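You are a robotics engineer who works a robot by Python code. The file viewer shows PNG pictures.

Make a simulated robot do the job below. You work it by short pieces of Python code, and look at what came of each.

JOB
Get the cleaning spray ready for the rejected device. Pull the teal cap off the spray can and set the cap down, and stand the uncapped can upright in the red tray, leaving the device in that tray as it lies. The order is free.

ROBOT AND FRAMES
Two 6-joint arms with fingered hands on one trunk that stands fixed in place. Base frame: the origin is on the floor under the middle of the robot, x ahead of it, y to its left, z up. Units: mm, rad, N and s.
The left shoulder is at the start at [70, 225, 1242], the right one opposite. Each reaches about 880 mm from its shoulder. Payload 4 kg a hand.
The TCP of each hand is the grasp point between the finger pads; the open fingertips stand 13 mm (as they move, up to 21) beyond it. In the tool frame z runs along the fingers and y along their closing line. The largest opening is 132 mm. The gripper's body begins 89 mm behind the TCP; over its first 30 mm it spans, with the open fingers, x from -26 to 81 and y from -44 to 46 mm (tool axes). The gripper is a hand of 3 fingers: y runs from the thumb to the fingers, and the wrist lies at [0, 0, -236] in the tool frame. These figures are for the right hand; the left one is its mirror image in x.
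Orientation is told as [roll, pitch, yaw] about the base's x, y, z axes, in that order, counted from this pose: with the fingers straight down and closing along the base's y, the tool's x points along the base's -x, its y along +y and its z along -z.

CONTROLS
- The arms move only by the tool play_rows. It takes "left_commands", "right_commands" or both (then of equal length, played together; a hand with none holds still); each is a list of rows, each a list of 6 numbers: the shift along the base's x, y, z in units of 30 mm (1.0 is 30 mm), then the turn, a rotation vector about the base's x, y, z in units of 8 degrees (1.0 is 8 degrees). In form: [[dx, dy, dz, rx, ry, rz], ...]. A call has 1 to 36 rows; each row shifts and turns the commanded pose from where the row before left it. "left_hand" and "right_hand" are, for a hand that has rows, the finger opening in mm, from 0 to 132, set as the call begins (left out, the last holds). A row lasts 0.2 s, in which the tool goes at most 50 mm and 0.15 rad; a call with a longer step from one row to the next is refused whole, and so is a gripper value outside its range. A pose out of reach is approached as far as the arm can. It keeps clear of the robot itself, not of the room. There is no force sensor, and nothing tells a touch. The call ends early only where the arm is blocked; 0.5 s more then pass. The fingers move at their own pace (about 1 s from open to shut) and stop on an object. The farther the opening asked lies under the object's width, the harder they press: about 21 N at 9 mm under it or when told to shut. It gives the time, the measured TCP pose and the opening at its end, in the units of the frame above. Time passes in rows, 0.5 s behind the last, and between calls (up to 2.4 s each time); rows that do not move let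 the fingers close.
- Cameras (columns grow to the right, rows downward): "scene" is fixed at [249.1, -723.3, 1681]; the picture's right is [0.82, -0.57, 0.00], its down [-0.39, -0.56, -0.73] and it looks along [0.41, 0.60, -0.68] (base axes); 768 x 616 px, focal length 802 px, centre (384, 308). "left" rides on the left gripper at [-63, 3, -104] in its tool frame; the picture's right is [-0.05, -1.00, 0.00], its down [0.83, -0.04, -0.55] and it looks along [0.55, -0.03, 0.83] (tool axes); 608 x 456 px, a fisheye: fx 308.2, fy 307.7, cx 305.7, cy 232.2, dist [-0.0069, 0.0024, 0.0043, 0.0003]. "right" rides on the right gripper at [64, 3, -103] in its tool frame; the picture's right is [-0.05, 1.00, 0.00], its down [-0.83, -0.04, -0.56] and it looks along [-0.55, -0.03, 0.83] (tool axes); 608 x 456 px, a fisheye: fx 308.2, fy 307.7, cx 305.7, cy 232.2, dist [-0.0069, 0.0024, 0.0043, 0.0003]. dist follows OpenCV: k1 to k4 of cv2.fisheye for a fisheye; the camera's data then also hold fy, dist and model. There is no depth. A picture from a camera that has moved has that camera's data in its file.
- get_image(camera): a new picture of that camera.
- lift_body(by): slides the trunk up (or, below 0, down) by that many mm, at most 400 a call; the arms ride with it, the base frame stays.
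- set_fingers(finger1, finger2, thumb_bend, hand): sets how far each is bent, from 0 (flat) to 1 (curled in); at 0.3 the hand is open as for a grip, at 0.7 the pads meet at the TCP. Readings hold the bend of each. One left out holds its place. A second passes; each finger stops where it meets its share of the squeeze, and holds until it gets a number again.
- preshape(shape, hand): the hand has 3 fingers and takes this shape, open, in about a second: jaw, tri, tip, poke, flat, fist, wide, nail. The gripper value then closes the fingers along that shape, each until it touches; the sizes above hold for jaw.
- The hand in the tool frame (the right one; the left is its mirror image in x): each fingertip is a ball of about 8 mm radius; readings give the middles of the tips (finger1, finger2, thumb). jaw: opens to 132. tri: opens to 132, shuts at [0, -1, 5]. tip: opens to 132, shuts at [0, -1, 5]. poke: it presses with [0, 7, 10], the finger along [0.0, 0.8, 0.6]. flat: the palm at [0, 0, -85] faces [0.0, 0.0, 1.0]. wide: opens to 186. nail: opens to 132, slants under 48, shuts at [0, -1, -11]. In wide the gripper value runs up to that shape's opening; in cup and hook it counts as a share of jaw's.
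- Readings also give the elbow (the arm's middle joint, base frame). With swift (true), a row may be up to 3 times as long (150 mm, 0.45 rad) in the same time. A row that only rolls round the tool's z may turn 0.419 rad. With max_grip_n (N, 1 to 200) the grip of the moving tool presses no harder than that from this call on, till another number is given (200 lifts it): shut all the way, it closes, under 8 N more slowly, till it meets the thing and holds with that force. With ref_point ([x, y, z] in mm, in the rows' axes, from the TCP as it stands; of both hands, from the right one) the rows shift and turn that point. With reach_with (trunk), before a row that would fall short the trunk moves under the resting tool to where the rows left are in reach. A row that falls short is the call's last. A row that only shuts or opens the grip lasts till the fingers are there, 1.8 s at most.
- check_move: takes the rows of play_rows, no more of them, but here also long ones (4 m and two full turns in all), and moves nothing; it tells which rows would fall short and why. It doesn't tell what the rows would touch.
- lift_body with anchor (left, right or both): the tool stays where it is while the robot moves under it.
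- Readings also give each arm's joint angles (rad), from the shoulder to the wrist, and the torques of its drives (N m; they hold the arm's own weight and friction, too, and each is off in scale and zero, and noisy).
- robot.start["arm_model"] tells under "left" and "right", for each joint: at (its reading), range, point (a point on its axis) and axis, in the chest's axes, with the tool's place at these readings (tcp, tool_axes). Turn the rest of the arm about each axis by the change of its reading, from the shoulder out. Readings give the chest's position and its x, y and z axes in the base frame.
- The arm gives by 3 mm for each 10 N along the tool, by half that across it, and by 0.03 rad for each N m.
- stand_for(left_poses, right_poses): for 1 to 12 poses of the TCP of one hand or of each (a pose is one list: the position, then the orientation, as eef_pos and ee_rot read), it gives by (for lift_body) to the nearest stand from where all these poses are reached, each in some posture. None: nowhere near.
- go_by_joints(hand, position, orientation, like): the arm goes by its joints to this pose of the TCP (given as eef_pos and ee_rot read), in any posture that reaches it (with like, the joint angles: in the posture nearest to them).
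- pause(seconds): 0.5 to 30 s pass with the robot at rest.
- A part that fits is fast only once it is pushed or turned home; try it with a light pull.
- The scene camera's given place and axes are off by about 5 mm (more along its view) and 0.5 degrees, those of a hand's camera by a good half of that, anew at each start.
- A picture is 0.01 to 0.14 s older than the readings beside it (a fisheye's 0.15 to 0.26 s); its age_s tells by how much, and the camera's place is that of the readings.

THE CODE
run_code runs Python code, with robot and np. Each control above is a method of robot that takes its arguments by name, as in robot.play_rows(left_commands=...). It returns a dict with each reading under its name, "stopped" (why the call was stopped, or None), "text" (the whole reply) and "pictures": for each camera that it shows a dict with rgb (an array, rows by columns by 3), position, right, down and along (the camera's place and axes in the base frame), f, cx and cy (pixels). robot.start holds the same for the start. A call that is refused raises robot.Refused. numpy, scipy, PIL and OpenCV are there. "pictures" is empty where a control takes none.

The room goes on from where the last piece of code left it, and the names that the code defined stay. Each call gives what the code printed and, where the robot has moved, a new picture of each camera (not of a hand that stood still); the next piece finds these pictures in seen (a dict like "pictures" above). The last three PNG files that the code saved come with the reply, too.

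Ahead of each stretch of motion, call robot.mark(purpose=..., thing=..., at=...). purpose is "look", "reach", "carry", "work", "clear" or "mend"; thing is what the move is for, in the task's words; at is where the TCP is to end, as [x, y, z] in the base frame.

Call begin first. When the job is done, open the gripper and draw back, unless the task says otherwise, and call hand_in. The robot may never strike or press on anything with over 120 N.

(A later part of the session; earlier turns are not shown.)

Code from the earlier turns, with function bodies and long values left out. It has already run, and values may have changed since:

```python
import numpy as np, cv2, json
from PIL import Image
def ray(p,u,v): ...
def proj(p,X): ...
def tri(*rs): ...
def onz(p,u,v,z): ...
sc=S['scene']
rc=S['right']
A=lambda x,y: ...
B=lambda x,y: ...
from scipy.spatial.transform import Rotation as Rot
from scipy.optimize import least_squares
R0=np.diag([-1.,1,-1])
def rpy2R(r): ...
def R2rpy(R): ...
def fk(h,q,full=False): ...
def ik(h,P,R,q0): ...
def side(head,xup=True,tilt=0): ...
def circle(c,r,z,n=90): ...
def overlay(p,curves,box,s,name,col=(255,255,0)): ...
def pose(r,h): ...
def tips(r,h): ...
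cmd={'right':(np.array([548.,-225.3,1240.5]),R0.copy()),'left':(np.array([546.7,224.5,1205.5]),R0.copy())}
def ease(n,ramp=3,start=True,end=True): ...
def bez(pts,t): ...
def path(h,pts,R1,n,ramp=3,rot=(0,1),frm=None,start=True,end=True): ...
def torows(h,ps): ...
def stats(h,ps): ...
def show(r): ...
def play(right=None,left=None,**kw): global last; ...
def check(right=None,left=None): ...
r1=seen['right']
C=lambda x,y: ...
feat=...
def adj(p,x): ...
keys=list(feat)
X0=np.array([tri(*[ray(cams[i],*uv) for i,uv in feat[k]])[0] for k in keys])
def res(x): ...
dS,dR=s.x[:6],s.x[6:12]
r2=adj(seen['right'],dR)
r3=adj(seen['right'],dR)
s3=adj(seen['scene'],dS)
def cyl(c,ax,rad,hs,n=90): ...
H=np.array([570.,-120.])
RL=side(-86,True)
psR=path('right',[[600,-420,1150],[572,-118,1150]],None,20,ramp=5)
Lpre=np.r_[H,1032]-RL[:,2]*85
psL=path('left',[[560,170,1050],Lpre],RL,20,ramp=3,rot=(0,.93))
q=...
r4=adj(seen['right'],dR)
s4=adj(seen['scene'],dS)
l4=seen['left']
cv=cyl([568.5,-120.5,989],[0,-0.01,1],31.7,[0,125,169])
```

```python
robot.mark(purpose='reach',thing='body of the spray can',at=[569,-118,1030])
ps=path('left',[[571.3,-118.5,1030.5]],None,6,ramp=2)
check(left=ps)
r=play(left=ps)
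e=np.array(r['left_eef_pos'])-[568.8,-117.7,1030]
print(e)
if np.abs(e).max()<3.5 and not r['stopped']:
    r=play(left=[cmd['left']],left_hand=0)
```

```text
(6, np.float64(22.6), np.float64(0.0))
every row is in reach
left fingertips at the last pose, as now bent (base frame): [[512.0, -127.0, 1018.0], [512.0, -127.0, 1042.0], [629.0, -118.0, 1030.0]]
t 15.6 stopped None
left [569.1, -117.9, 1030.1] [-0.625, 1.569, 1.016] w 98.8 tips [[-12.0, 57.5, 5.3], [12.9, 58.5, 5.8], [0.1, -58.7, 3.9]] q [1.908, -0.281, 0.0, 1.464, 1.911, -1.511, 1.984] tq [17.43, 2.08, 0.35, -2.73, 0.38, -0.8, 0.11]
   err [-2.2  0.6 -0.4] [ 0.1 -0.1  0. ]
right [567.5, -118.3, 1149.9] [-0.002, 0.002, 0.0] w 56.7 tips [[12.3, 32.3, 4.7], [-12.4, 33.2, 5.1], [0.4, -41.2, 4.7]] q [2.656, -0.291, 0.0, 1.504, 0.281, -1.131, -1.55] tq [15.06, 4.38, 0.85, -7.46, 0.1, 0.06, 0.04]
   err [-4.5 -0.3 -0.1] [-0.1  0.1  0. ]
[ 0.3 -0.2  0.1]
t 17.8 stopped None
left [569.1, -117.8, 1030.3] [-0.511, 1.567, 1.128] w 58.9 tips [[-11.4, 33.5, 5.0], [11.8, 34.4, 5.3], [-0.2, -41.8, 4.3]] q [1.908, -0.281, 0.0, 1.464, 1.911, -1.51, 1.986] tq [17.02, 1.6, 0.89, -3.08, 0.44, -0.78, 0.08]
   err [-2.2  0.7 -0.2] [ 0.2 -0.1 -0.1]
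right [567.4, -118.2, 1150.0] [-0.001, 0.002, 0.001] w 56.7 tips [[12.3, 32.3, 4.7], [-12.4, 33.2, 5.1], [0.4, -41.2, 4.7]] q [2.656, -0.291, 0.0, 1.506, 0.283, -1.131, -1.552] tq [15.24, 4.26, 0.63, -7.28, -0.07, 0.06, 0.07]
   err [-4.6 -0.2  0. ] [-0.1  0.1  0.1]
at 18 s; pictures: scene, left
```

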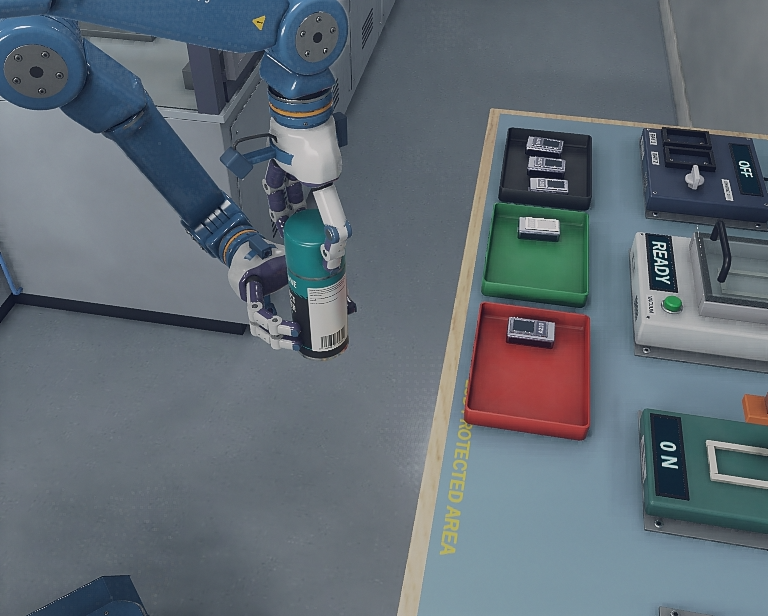

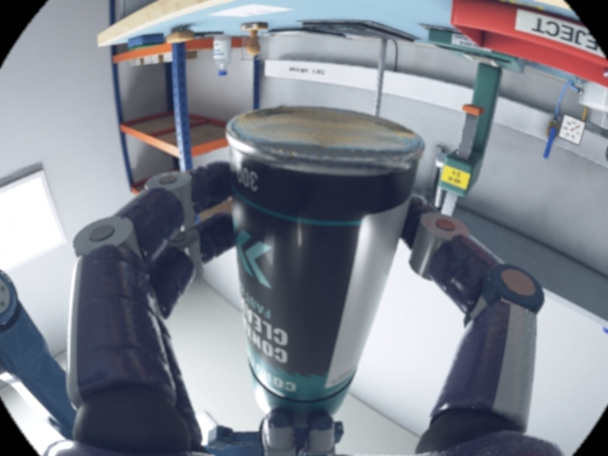

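```python
l5=seen['left'];st5=last
robot.mark(purpose='work',thing='pull the teal cap off the spray can',at=[567,-118,1170])
p=cmd['right'][0]
ps=path('right',[p+[0,0,20]],None,5,ramp=1)
r=play(right=ps)
l6=robot.get_image(camera='left')['pictures']['left'];s6=robot.get_image(camera='scene')['pictures']['scene']
Image.fromarray(np.hstack([l5['rgb'][80:456,150:480],l6['rgb'][80:456,150:480]])).resize((1320,752),Image.LANCZOS).save('a.png')
Image.fromarray(s6['rgb']).crop((200,140,400,380)).resize((900,1080),Image.LANCZOS).save('b.png')
```

```text
t 19.2 stopped None
left [569.0, -117.6, 1029.8] [-0.544, 1.566, 1.098] w 58.4 tips [[-11.4, 33.5, 5.0], [12.4, 33.6, 4.7], [-0.2, -41.8, 4.3]] q [1.908, -0.279, 0.0, 1.464, 1.911, -1.51, 1.984] tq [19.05, 2.22, 0.78, -3.87, 0.75, -1.4, 0.05]
   err [-2.3  0.9 -0.7] [ 0.2 -0.1  0.1]
right [567.5, -118.1, 1171.9] [-0.001, 0.002, 0.0] w 56.7 tips [[12.3, 32.3, 4.7], [-12.4, 33.2, 5.1], [0.4, -41.2, 4.7]] q [2.679, -0.284, 0.0, 1.471, 0.272, -1.187, -1.541] tq [13.45, 3.12, 0.8, -6.52, 0.12, -0.07, 0.06]
   err [-4.5 -0.1  1.9] [-0.1  0.1  0. ]
at 19 s; pictures: scene, right, a.png, b.png
```

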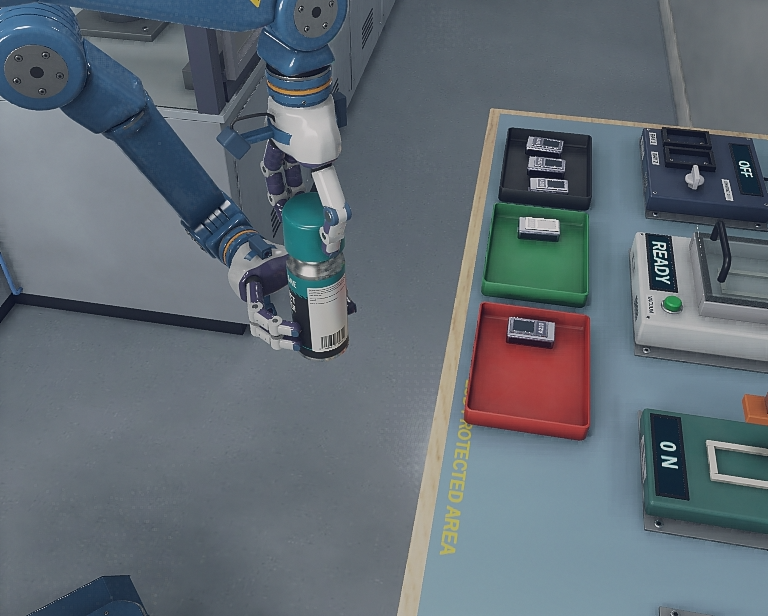

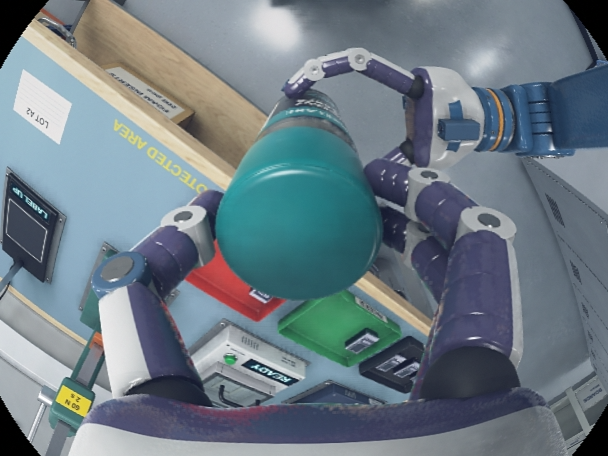

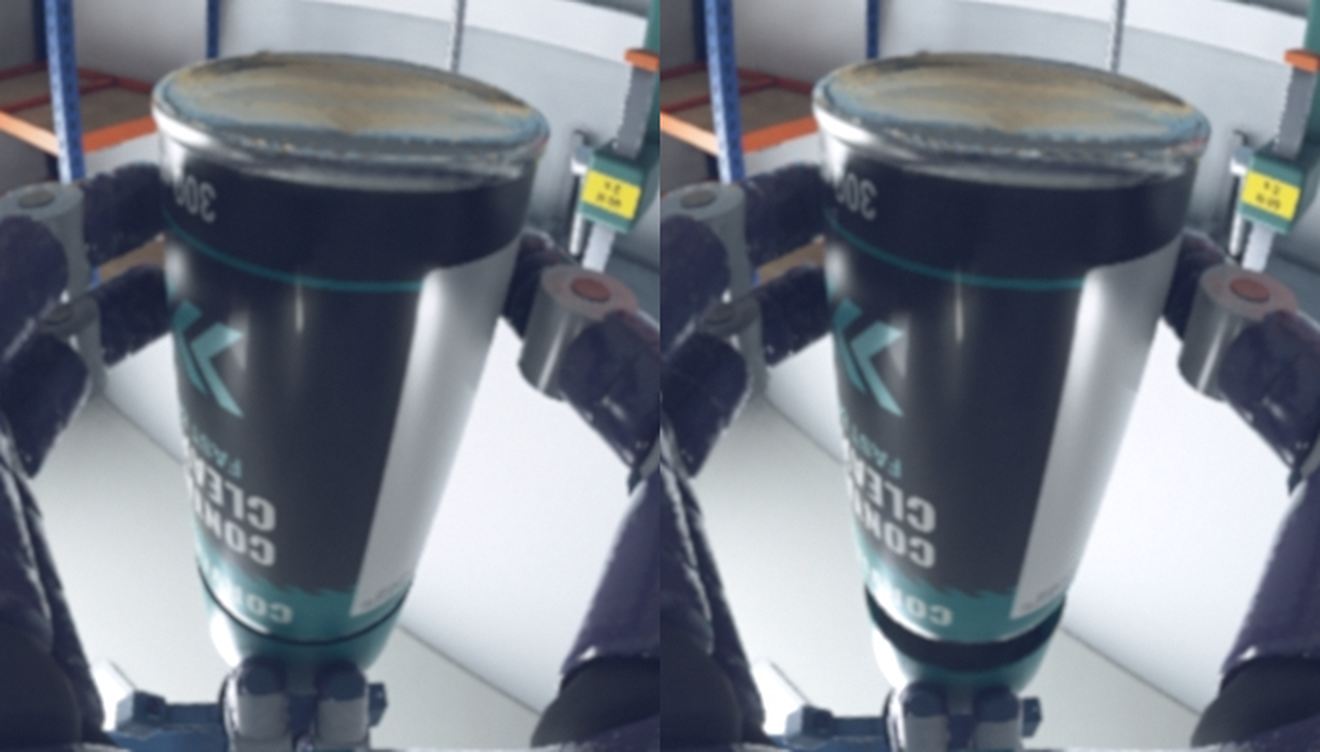

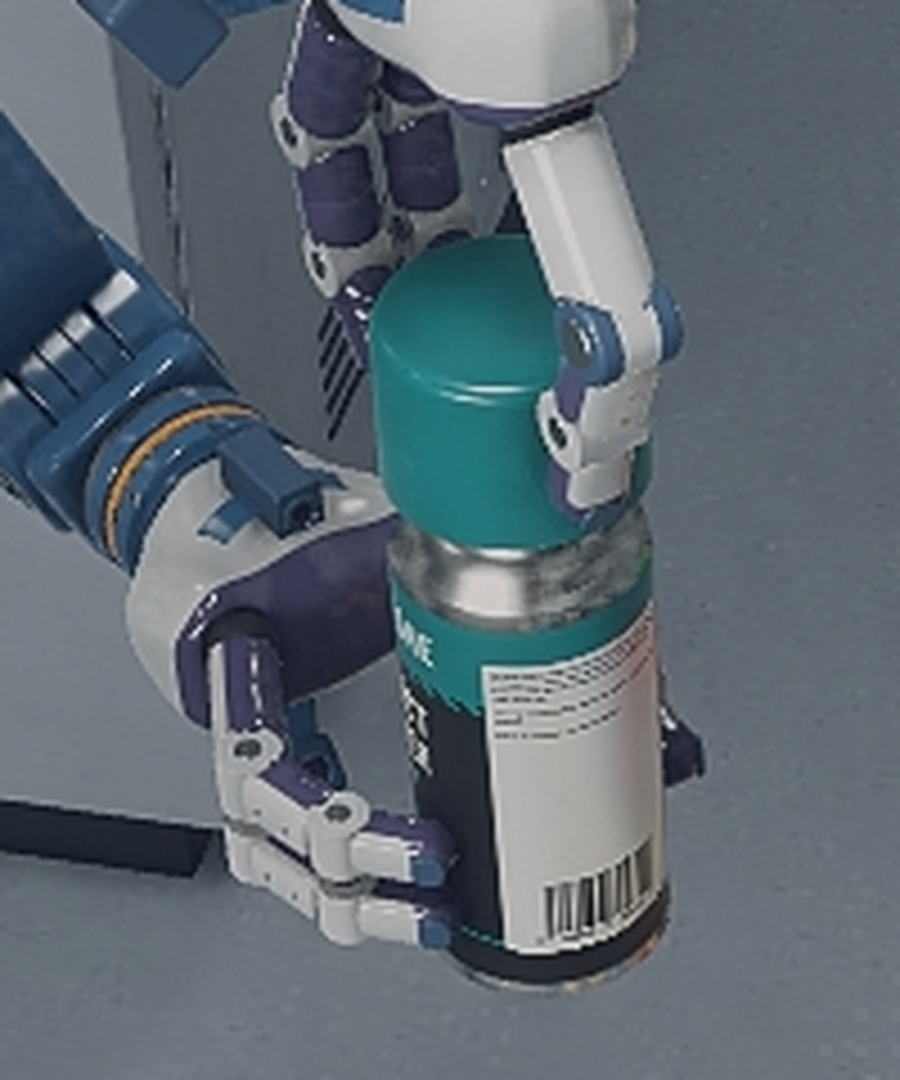

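```python
p=cmd['right'][0]
def poly(h,segs,R1,n,ramp=3,rot=(0,1),rampe=None):
    # chain of bezier segments, one smooth speed profile
    P0,Ra=cmd[h];R1=Ra if R1 is None else R1;C=[P0];a=P0
    for sg in segs:
        cp=[a]+[np.array(x,float) for x in sg];C+=[bez(cp,t) for t in np.linspace(0,1,200)[1:]];a=cp[-1]
    C=np.array(C);L=np.r_[0,np.cumsum(np.linalg.norm(np.diff(C,axis=0),axis=1))];L/=L[-1]
    v=np.ones(n);rampe=rampe or ramp
    for i in range(ramp): v[i]=min(v[i],(i+.6)/(ramp+.6))
    for i in range(rampe): v[n-1-i]=min(v[n-1-i],(i+.6)/(rampe+.6))
    rv=Rot.from_matrix(R1@Ra.T).as_rotvec();out=[]
    for s in np.cumsum(v)/v.sum():
        f=np.clip((s-rot[0])/(rot[1]-rot[0]),0,1)
        out.append((np.array([np.interp(s,L,C[:,k]) for k in range(3)]),Rot.from_rotvec(rv*f).as_matrix()@Ra))
    return out
ps=poly('right',[[p+[0,0,25]],[p+[0,0,85],[647,-398,1230],[647,-398,975]],[[647,-398,938]]],None,19,ramp=4,rampe=4)
for a,_ in ps: print(a.round())
check(right=ps)
robot.mark(purpose='carry',thing='teal cap',at=[645,-398,929])
r=play(right=ps)
```

```text
[ 572. -118. 1175.]
[ 572. -118. 1187.]
[ 573. -121. 1206.]
[ 579. -144. 1219.]
[ 588. -177. 1222.]
[ 597. -210. 1218.]
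[ 605. -243. 1209.]
[ 614. -274. 1196.]
[ 621. -302. 1178.]
[ 628. -328. 1156.]
[ 634. -351. 1130.]
[ 639. -369. 1101.]
[ 643. -383. 1069.]
[ 645. -392. 1036.]
[ 647. -397. 1001.]
[ 647. -398.  974.]
[ 647. -398.  955.]
[ 647. -398.  943.]
[ 647. -398.  938.]
(19, np.float64(34.7), np.float64(0.0))
every row is in reach
right fingertips at the last pose, as now bent (base frame): [[632.0, -366.0, 933.0], [656.0, -364.0, 934.0], [644.0, -439.0, 935.0]]
t 23.4 stopped None
left [569.1, -117.7, 1029.8] [-0.57, 1.568, 1.071] w 58.4 tips [[-11.4, 33.5, 5.0], [12.4, 33.6, 4.7], [-0.2, -41.8, 4.3]] q [1.908, -0.279, 0.0, 1.464, 1.911, -1.51, 1.984] tq [18.36, 2.62, 0.6, -3.87, 0.69, -1.41, 0.08]
   err [-2.2  0.8 -0.7] [ 0.1 -0.1  0. ]
right [643.0, -397.6, 938.5] [0.0, 0.006, 0.0] w 56.7 tips [[12.3, 32.3, 4.7], [-12.4, 33.2, 5.1], [0.4, -41.2, 4.7]] q [2.035, 0.351, 0.0, 1.077, -0.188, -0.929, -1.775] tq [17.87, -3.23, 0.57, -6.55, 0.24, -0.04, 0.01]
   err [-4.   0.4  0.5] [0.  0.3 0. ]
at 23 s; pictures: scene, right
```

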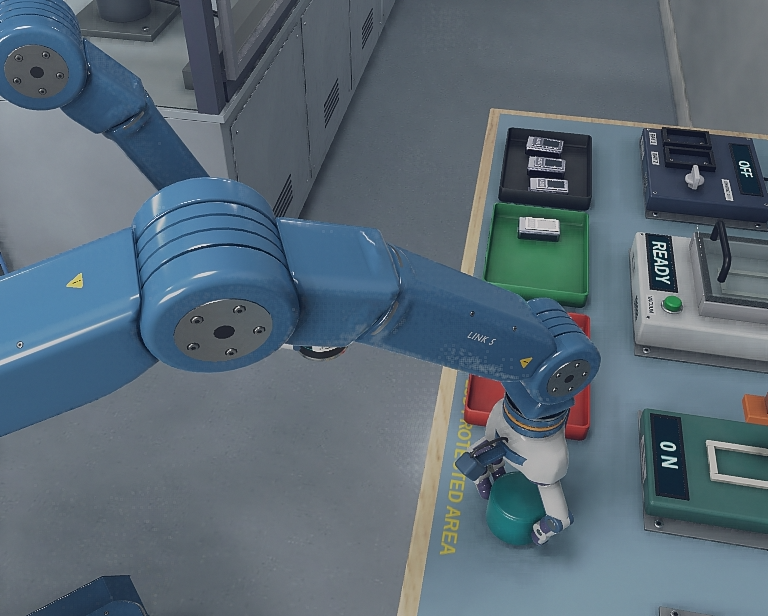

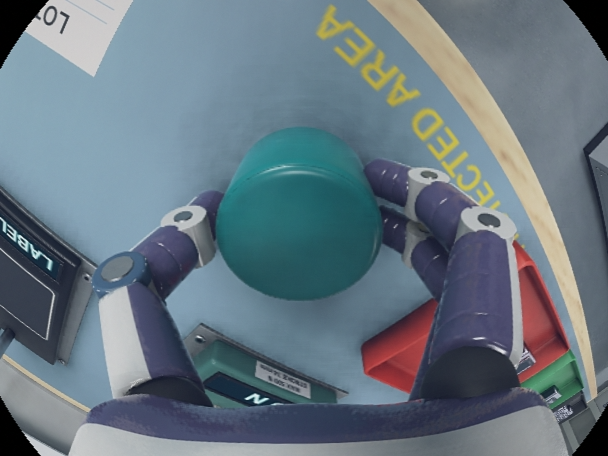

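```python
r6=seen['right'];s6=seen['scene'];st6=last
overlay(r6,[],(0,0,608,456),2.5,'a.png')
cv=[circle((644.5,-400.5),31.7,z) for z in(897,904,948)]
overlay(adj(s6,dS),cv,(440,420,600,570),7,'b.png')
overlay(adj(r6,dR),cv,(190,90,410,320),5,'c.png')
```

```text
at 23 s; pictures: a.png, b.png, c.png
```

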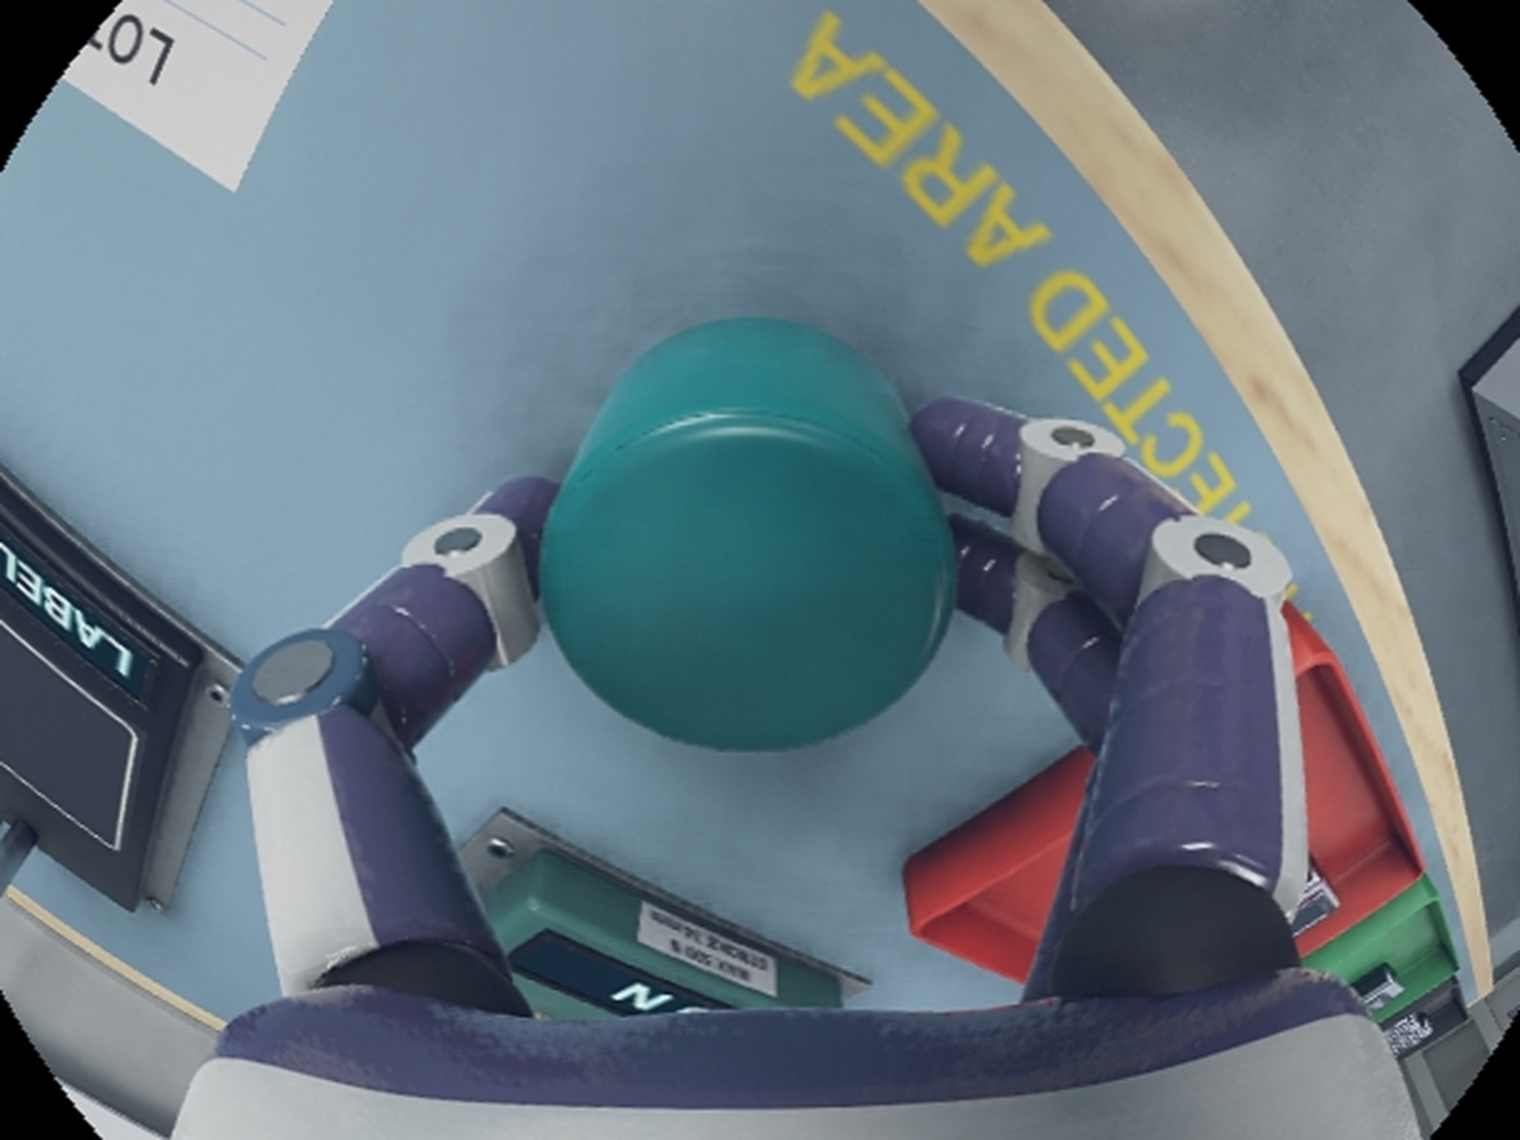

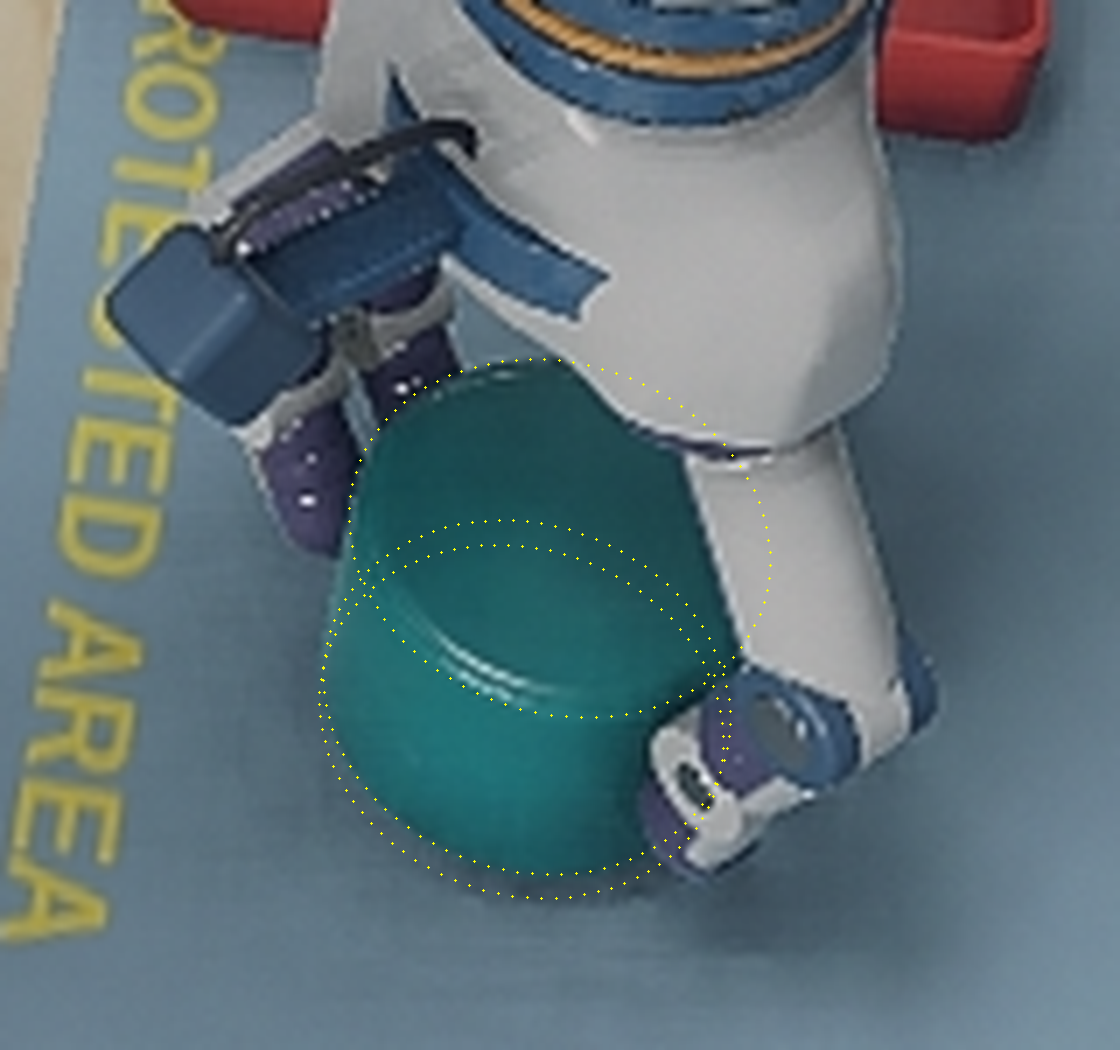

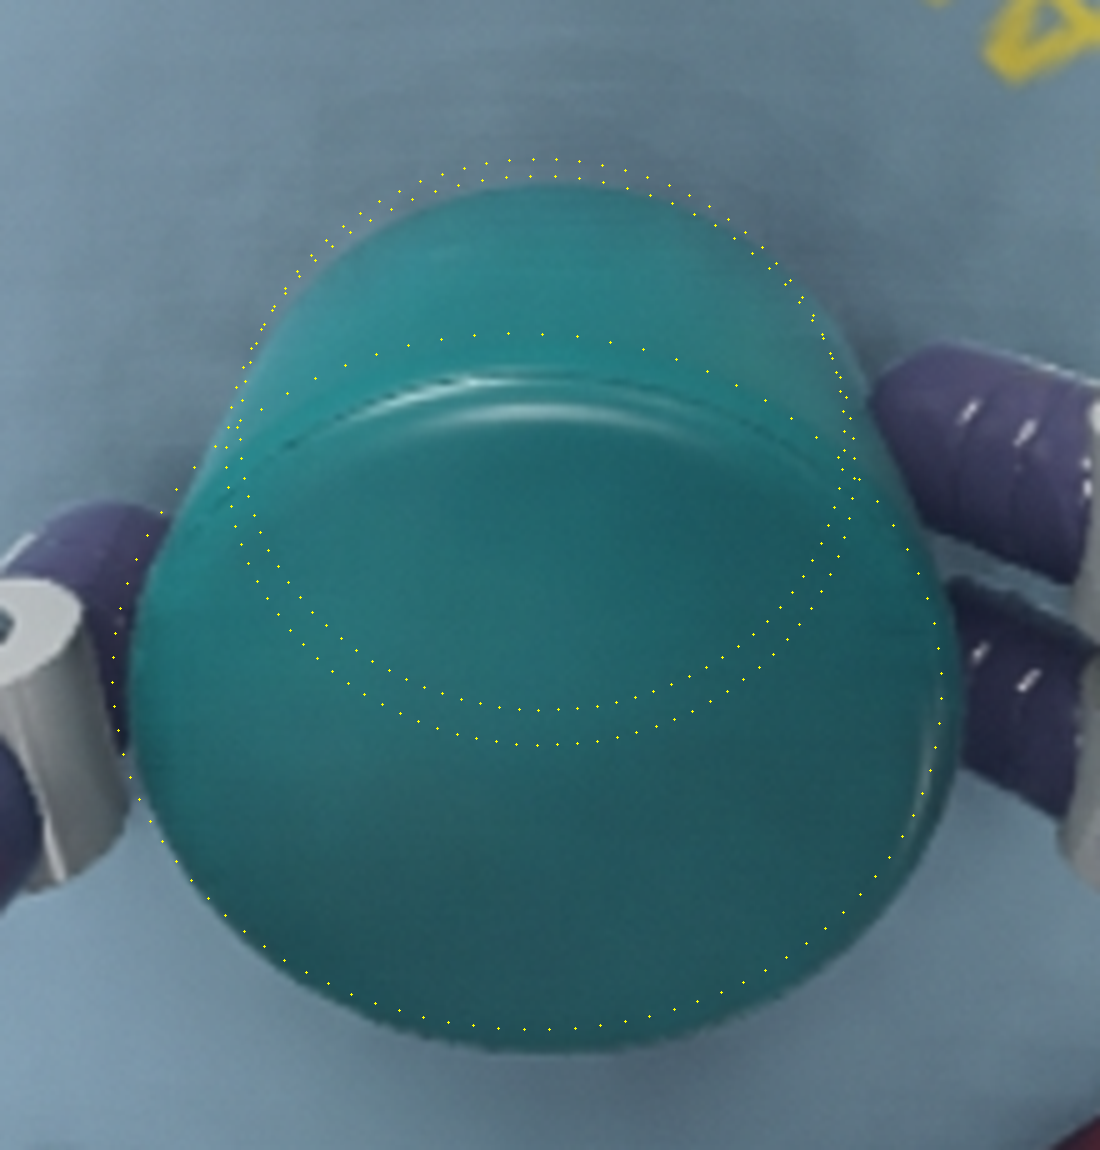

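```python
for k,uv in {'Afoot':(830,14),'Aapex':(796,87),'p1':(235,192),'bk1':(217,693),'on':(500,848),'tNR':(913,934)}.items(): feat[k].append((3,C(*uv)))
rcs=[rc,r1,r6]
def res(x):
    cs=[adj(sc,x[:6])]+[adj(adj(c,x[6:12]),x[12+6*j:18+6*j]) for j,c in enumerate(rcs)];X=x[30:].reshape(-1,3);o=[]
    for k,Xk in zip(keys,X):
        for i,uv in feat[k]: o+=list((proj(cs[i],Xk)[0]-uv)/(0.6 if k[0] not in 'td' and k!='btn' else 1.5))
    o+=list(x[:3]/[4,4,6])+list(x[3:6]/.007)+list(x[6:9]/2.5)+list(x[9:12]/.004)+list(x[12:30]/np.array([.6,.6,.6,.002,.002,.002]*3))
    for ks,sg in((('p1','p2','p3','Afoot','Aapex'),.5),(('on','bk1','wh','bk2','bk3'),1),(('tNL','tNR','tFR','tFL'),.5)):
        zz=np.array([X[keys.index(k)][2] for k in ks]);o+=list((zz-zz.mean())/sg)
    return np.array(o)
s=least_squares(res,np.r_[np.zeros(30),X0.ravel()],x_scale=np.r_[[1,1,1,.002,.002,.002]*5,np.ones(X0.size)])
print(s.x[:12].round(4),np.sqrt(np.mean(s.fun**2)))
XS=dict(zip(keys,s.x[30:].reshape(-1,3).round(1)))
for k in keys: print(k,XS[k])
dS,dR=s.x[:6],s.x[6:12]
```

```text
[-5.3440e-01 -6.9680e-01  6.2907e+00 -2.0000e-04 -2.7000e-03 -5.0000e-04
 -9.4180e-01 -1.9500e-02 -6.1760e-01 -2.2000e-03  4.0000e-03  2.0000e-04] 0.8025639481069876
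on [ 772.5 -489.   901.1]
bk1 [ 706.4 -569.1  901.4]
wh [ 962.6 -299.4  902.2]
bk2 [ 596.3 -678.1  901.6]
bk3 [ 743.2 -826.8  901.6]
p1 [ 571.5 -506.8  895.6]
p2 [ 487.4 -600.6  895.7]
p3 [ 515.6 -456.1  895.6]
Afoot [ 556.3 -381.   895.7]
Aapex [ 570.8 -387.4  896. ]
tNL [ 685.5 -256.7  925.1]
tNR [ 783.7 -359.7  925.1]
tFR [ 924.3 -223.8  925.1]
tFL [ 821.8 -122.8  925.1]
dev [ 851.3 -191.8  916.1]
btn [1012.6 -286.7  951.6]
at 23 s; pictures: none, as the robot has not moved
```

```python
robot.mark(purpose='carry',thing='teal cap',at=[643,-398,929])
ps=path('right',[[647,-398,927.5]],None,3,ramp=1)
r=play(right=ps)
def tilted(head,tilt): return Rot.from_rotvec([0,0,np.radians(head)]).as_matrix()@Rot.from_rotvec([0,-np.radians(tilt),0]).as_matrix()@R0
qR=r['right_joint angles']
for hd,tl in[(0,18),(15,18),(25,18),(15,22),(25,22),(35,22)]:
    Rg=tilted(hd,tl)
    print(hd,tl,ik('right',[570,-117,1099],Rg,qR),ik('right',[782,-254,1004],Rg,qR))
l7=robot.get_image(camera='left')['pictures']['left']
Image.fromarray(np.hstack([l6['rgb'][80:456,150:480],l7['rgb'][80:456,150:480]])).resize((1320,752),Image.LANCZOS).save('a.png')
```

```text
t 24.4 stopped None
left [569.1, -117.6, 1029.8] [-0.55, 1.567, 1.092] w 58.4 tips [[-11.4, 33.5, 5.0], [12.4, 33.6, 4.7], [-0.2, -41.8, 4.3]] q [1.908, -0.279, 0.0, 1.464, 1.911, -1.51, 1.984] tq [18.7, 2.11, 0.83, -3.89, 0.72, -1.4, 0.08]
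   err [-2.2  0.9 -0.7] [ 0.2 -0.1  0.1]
right [642.9, -397.0, 929.6] [0.0, 0.006, 0.0] w 56.7 tips [[12.3, 32.3, 4.7], [-12.4, 33.2, 5.1], [0.4, -41.2, 4.7]] q [2.012, 0.349, 0.0, 1.068, -0.182, -0.915, -1.778] tq [18.55, -2.7, 0.61, -5.44, -0.03, 0.16, 0.01]
   err [-4.1  1.   2.1] [0.  0.3 0. ]
0 18 (array([ 2.76 , -0.401,  0.   ,  1.87 ,  0.589, -0.605, -1.803]), 5.8) (array([ 1.952,  0.05 ,  0.   ,  0.767, -0.003, -0.853, -1.618]), 0.0)
15 18 (array([ 2.759, -0.363,  0.   ,  1.888,  0.658, -0.599, -2.141]), 0.0) (array([ 1.932,  0.082,  0.   ,  0.726,  0.098, -0.893, -1.964]), 0.0)
25 18 (array([ 2.745, -0.31 ,  0.   ,  1.881,  0.664, -0.615, -2.345]), 0.0) (array([ 1.9  ,  0.1  ,  0.   ,  0.659,  0.157, -0.955, -2.181]), 0.0)
15 22 (array([ 2.788, -0.379,  0.   ,  1.955,  0.807, -0.523, -2.278]), 0.0) (array([ 1.997,  0.094,  0.   ,  0.875,  0.138, -0.746, -2.01 ]), 0.0)
25 22 (array([ 2.769, -0.308,  0.   ,  1.945,  0.805, -0.542, -2.485]), 0.0) (array([ 1.966,  0.117,  0.   ,  0.811,  0.213, -0.817, -2.245]), 0.0)
35 22 (array([ 2.746, -0.242,  0.   ,  1.923,  0.779, -0.576, -2.664]), 0.0) (array([ 1.917,  0.136,  0.   ,  0.709,  0.27 , -0.918, -2.453]), 0.0)
at 24 s; pictures: scene, right, a.png
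```

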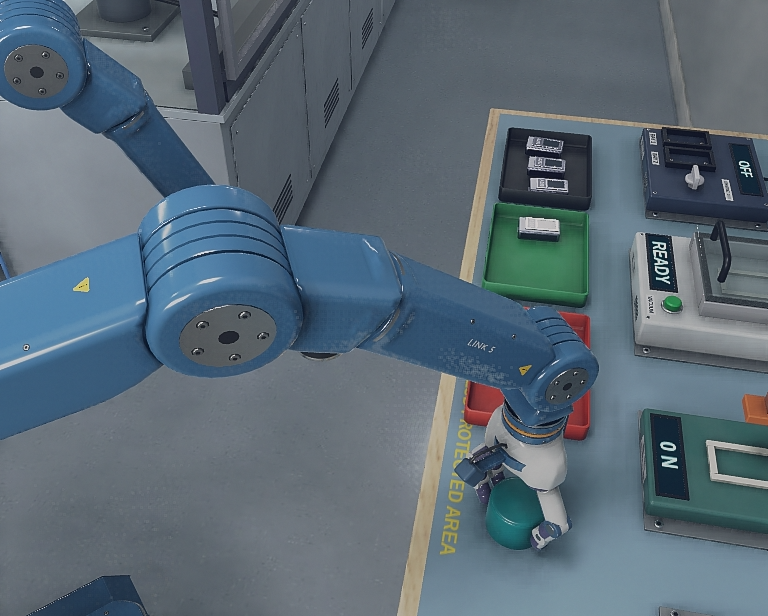

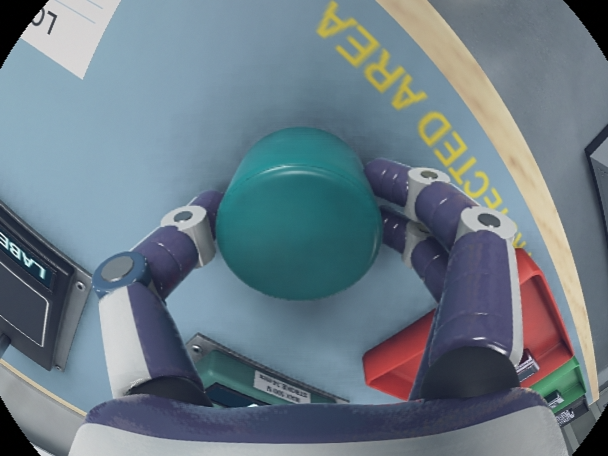

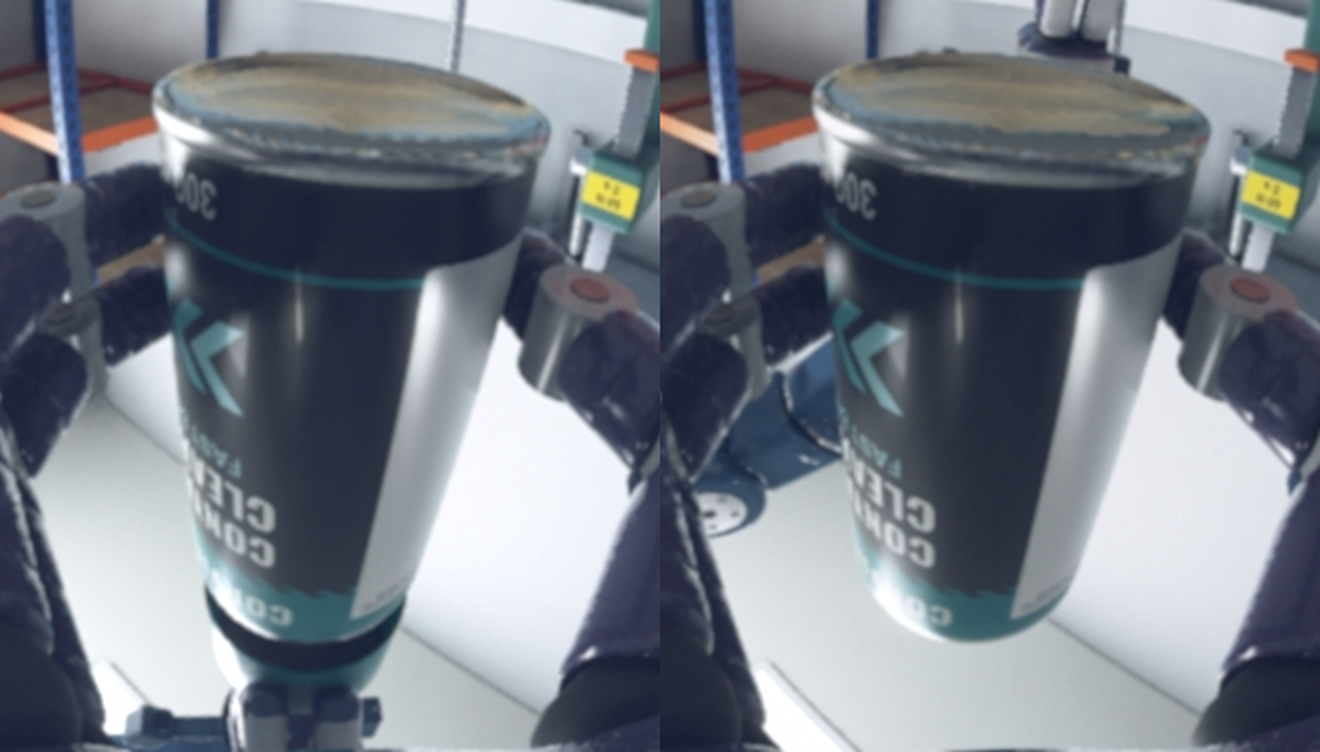

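```python
Rg=tilted(24,20)
cc=np.array([572,-120.5,1094.]);G=cc-Rg@[0,-3.5,6];print('G',G)
pre=G-Rg[:,2]*30+[0,0,55]+[4,0,0]
p=cmd['right'][0]
ps=poly('right',[[p+[0,0,35]],[p+[0,0,200],[585,-230,1235],pre]],Rg,15,ramp=3,rot=(.12,.95))
def clear(ps,tp):
    m=[]
    for (a,Ra),(b,Rb) in zip(ps[:-1],ps[1:]):
        for t in(0,.33,.66,1):
            for x in tp:
                X=a*(1-t)+b*t+Ra@x-[4,0,0];rr=np.hypot(X[0]-572,X[1]+120.5)
                m.append(min(np.hypot(max(rr-33,0),max(X[2]-1122,0)),np.hypot(max(rr-20,0),max(X[2]-1163,0)))-10)
    return round(min(m),1)
print(pre,'clearance',clear(ps,np.array([[12,56,9],[-12,56,9],[0,-57,7]])))
check(right=ps+[(G+[4,0,0],Rg),(G+[4,0,40],Rg),(np.array([786,-254,1060.]),tilted(8,20)),(np.array([786,-254,1000.]),tilted(8,20))])
robot.mark(purpose='clear',thing='teal cap',at=[643,-398,930])
r=play(right=[cmd['right']],right_hand=96)
robot.mark(purpose='reach',thing='uncapped spray can',at=[float(x) for x in pre.round()])
r=play(right=ps)
```

```text
G [ 568.70171606 -118.13726365 1099.63815572]
[ 563.32818761 -122.3106274  1182.82893435] clearance 12.4
(19, np.float64(265.1), np.float64(0.279))
every row is in reach
right fingertips at the last pose, as now bent (base frame): [[769.0, -224.0, 992.0], [791.0, -219.0, 1000.0], [790.0, -294.0, 997.0]]
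t 26.3 stopped None
left [569.0, -117.6, 1029.8] [-0.571, 1.567, 1.068] w 58.4 tips [[-11.4, 33.5, 5.0], [12.4, 33.6, 4.7], [-0.2, -41.8, 4.3]] q [1.908, -0.279, 0.0, 1.464, 1.911, -1.51, 1.984] tq [18.7, 1.96, 0.82, -3.9, 0.75, -1.35, 0.07]
   err [-2.3  0.9 -0.7] [ 0.2 -0.1 -0.1]
right [644.2, -396.9, 926.1] [0.001, 0.006, 0.0] w 92.9 tips [[12.1, 55.6, 4.5], [-12.5, 55.1, 5.6], [0.7, -56.8, 4.3]] q [2.007, 0.349, 0.0, 1.061, -0.178, -0.918, -1.782] tq [17.93, -3.24, 0.53, -6.34, 0.17, 0.05, 0.0]
   err [-2.8  1.1 -1.4] [ 0.1  0.3 -0. ]
t 30.4 stopped None
left [569.2, -117.9, 1029.6] [-0.559, 1.568, 1.082] w 58.4 tips [[-11.4, 33.5, 5.0], [12.4, 33.6, 4.7], [-0.2, -41.8, 4.3]] q [1.906, -0.279, 0.0, 1.463, 1.911, -1.51, 1.984] tq [18.79, 1.99, 0.93, -3.88, 0.78, -1.35, 0.11]
   err [-2.1  0.6 -0.9] [ 0.1 -0.1  0. ]
right [560.5, -122.4, 1183.1] [0.005, -0.347, 0.414] w 92.9 tips [[12.1, 55.6, 4.5], [-12.5, 55.1, 5.6], [0.7, -56.8, 4.3]] q [2.923, -0.267, 0.0, 1.854, 0.538, -0.77, -2.218] tq [11.23, 2.65, 0.59, -6.58, 0.35, 0.31, -0.03]
   err [-2.8 -0.1  0.3] [ 0.2  0.2 -0.2]
at 30 s; pictures: scene, right
```

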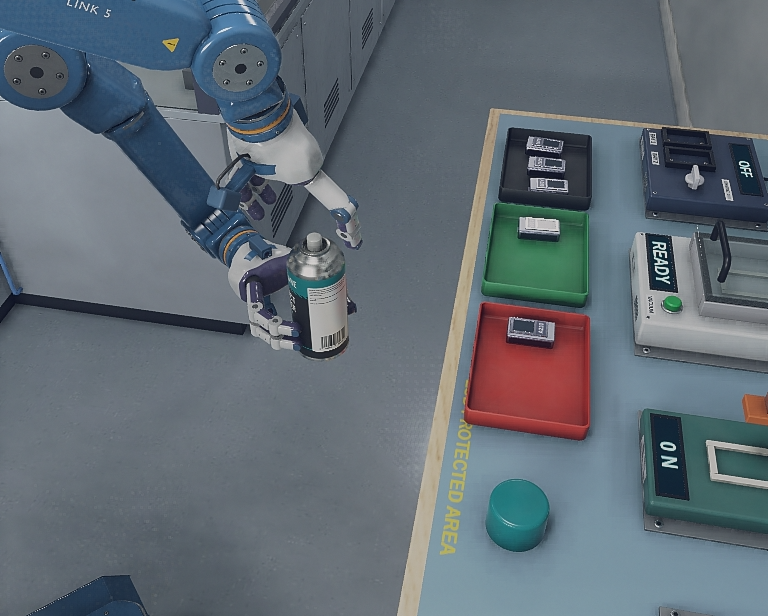

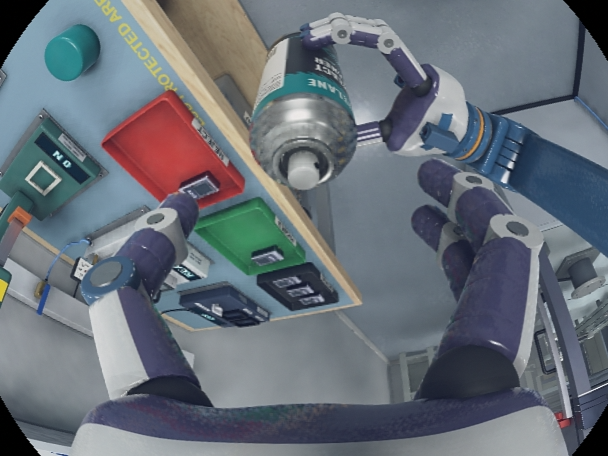

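```python
r8=adj(seen['right'],dR);s8=adj(seen['scene'],dS)
cv=cyl([572,-120.5,993],[0,0,1],31.7,[0,126],60)+cyl([572,-120.5,993],[0,0,1],7,[162],20)
overlay(s8,cv+[tips(last,'right')],(220,160,400,380),5,'a.png')
overlay(r8,cv,(220,0,440,220),5,'b.png')
print(tri(ray(r8,304,176),ray(s8,314.5,238)))
```

```text
(array([ 569.6, -120.4, 1148.3]), [1.6, 1.6])
at 30 s; pictures: a.png, b.png
```

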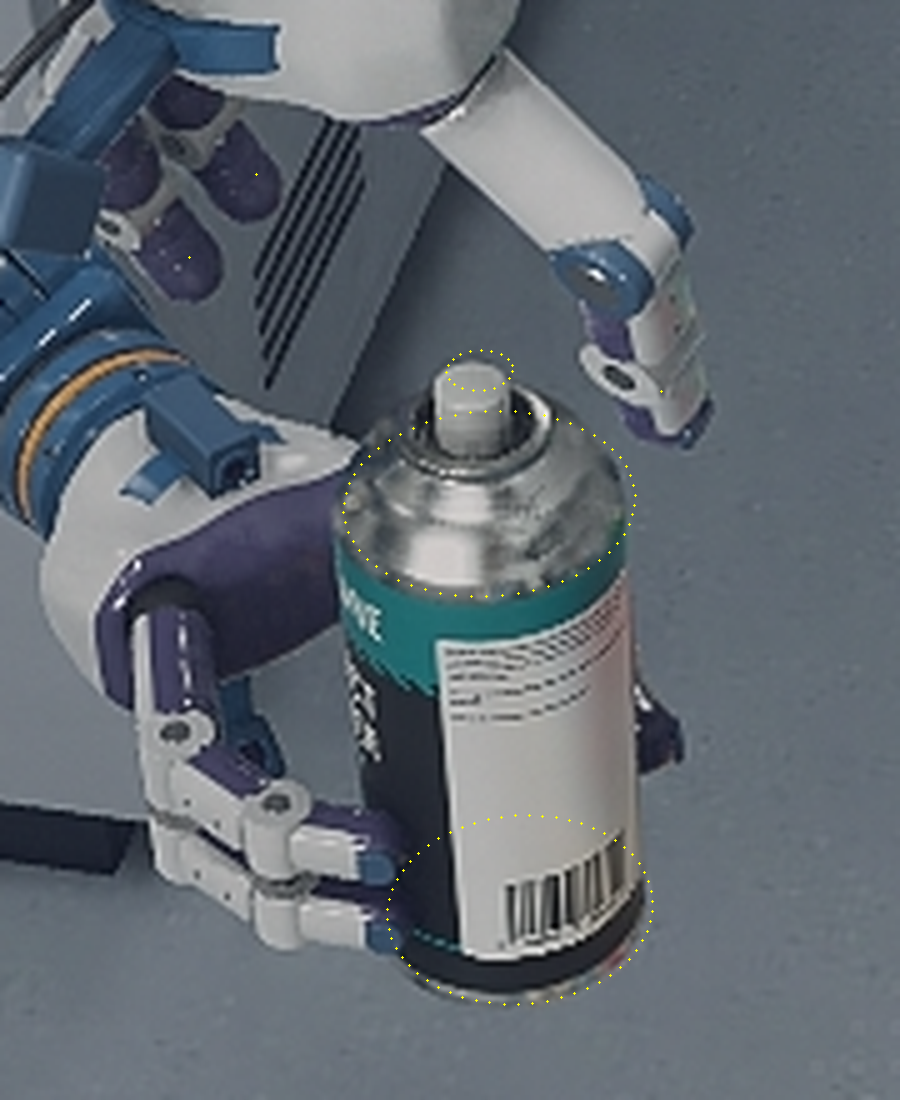

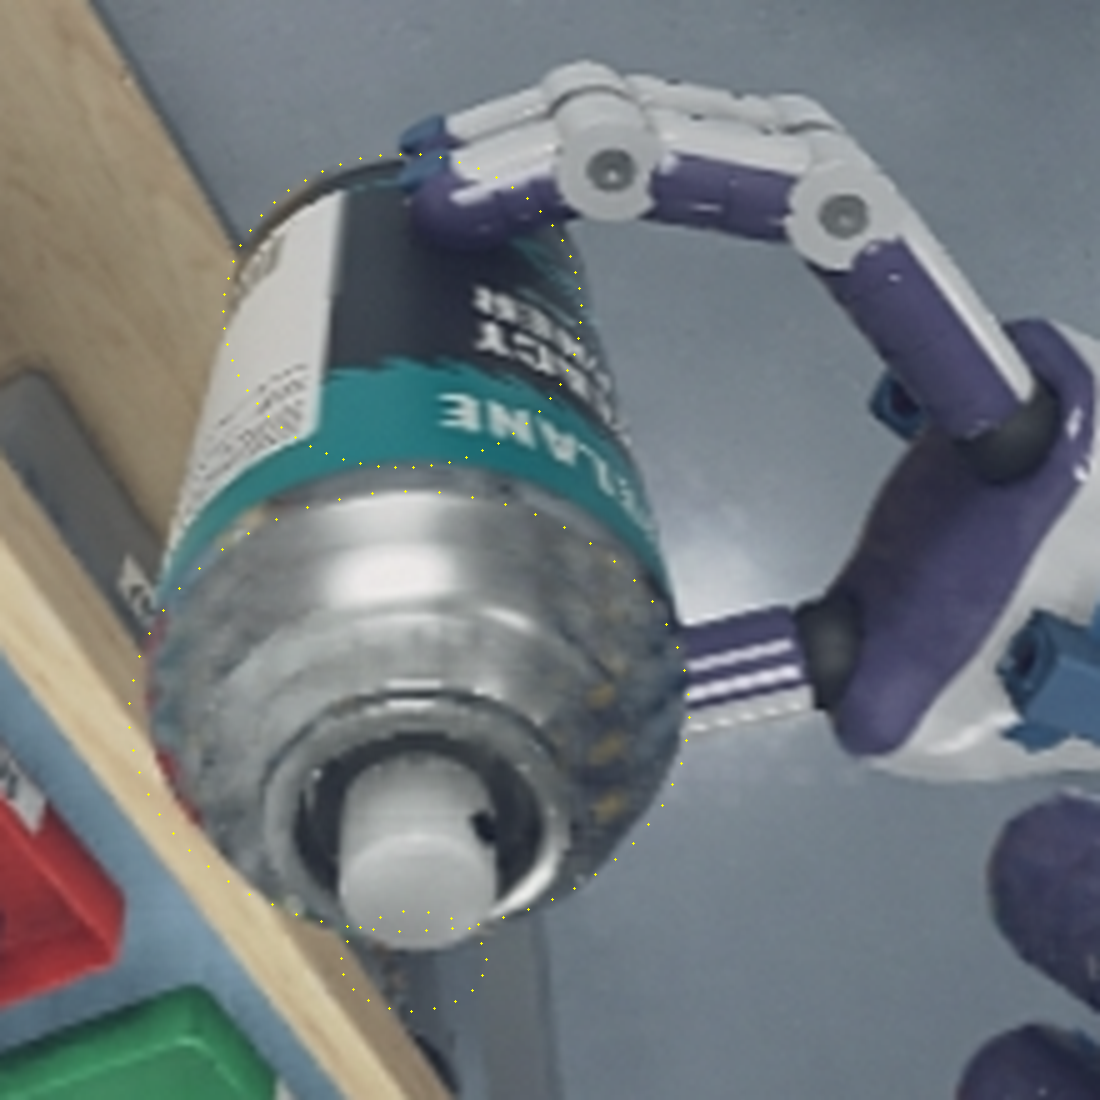

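```python
cc=np.array([570.3,-120,1092.]);G=cc-Rg@[0,-3.5,6];print(G)
robot.mark(purpose='reach',thing='uncapped spray can',at=[float(x) for x in G.round()])
ps=path('right',[G+[3.3,0,0]],None,6,ramp=2)
r=play(right=ps)
e=np.array(r['right_eef_pos'])-G;print(e)
if np.abs(e).max()<3 and not r['stopped']:
    r=play(right=[cmd['right']],right_hand=0)
l9=robot.get_image(camera='left')['pictures']['left']
s9=robot.get_image(camera='scene')['pictures']['scene']
Image.fromarray(np.hstack([l7['rgb'][80:456,150:480],l9['rgb'][80:456,150:480]])).resize((1320,752),Image.LANCZOS).save('a.png')
Image.fromarray(s9['rgb']).crop((200,160,400,380)).resize((1000,1100),Image.LANCZOS).save('b.png')
```

```text
[ 567.00171606 -117.63726365 1097.63815572]
t 31.9 stopped None
left [569.1, -117.9, 1029.7] [-0.567, 1.568, 1.073] w 58.4 tips [[-11.4, 33.5, 5.0], [12.4, 33.6, 4.7], [-0.2, -41.8, 4.3]] q [1.906, -0.279, 0.0, 1.464, 1.911, -1.51, 1.984] tq [18.1, 2.22, 0.9, -4.03, 0.72, -1.37, 0.09]
   err [-2.2  0.6 -0.8] [ 0.1 -0.1 -0. ]
right [567.7, -118.6, 1108.1] [0.003, -0.345, 0.414] w 92.9 tips [[12.1, 55.6, 4.5], [-12.5, 55.1, 5.6], [0.7, -56.8, 4.3]] q [2.784, -0.312, 0.0, 1.92, 0.714, -0.593, -2.372] tq [12.36, 3.15, 0.59, -5.9, 0.35, 0.32, 0.04]
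   err [-2.6 -1.  10.5] [ 0.1  0.3 -0.2]
[ 0.69828394 -0.96273635 10.46184428]
at 32 s; pictures: scene, right, a.png, b.png
```

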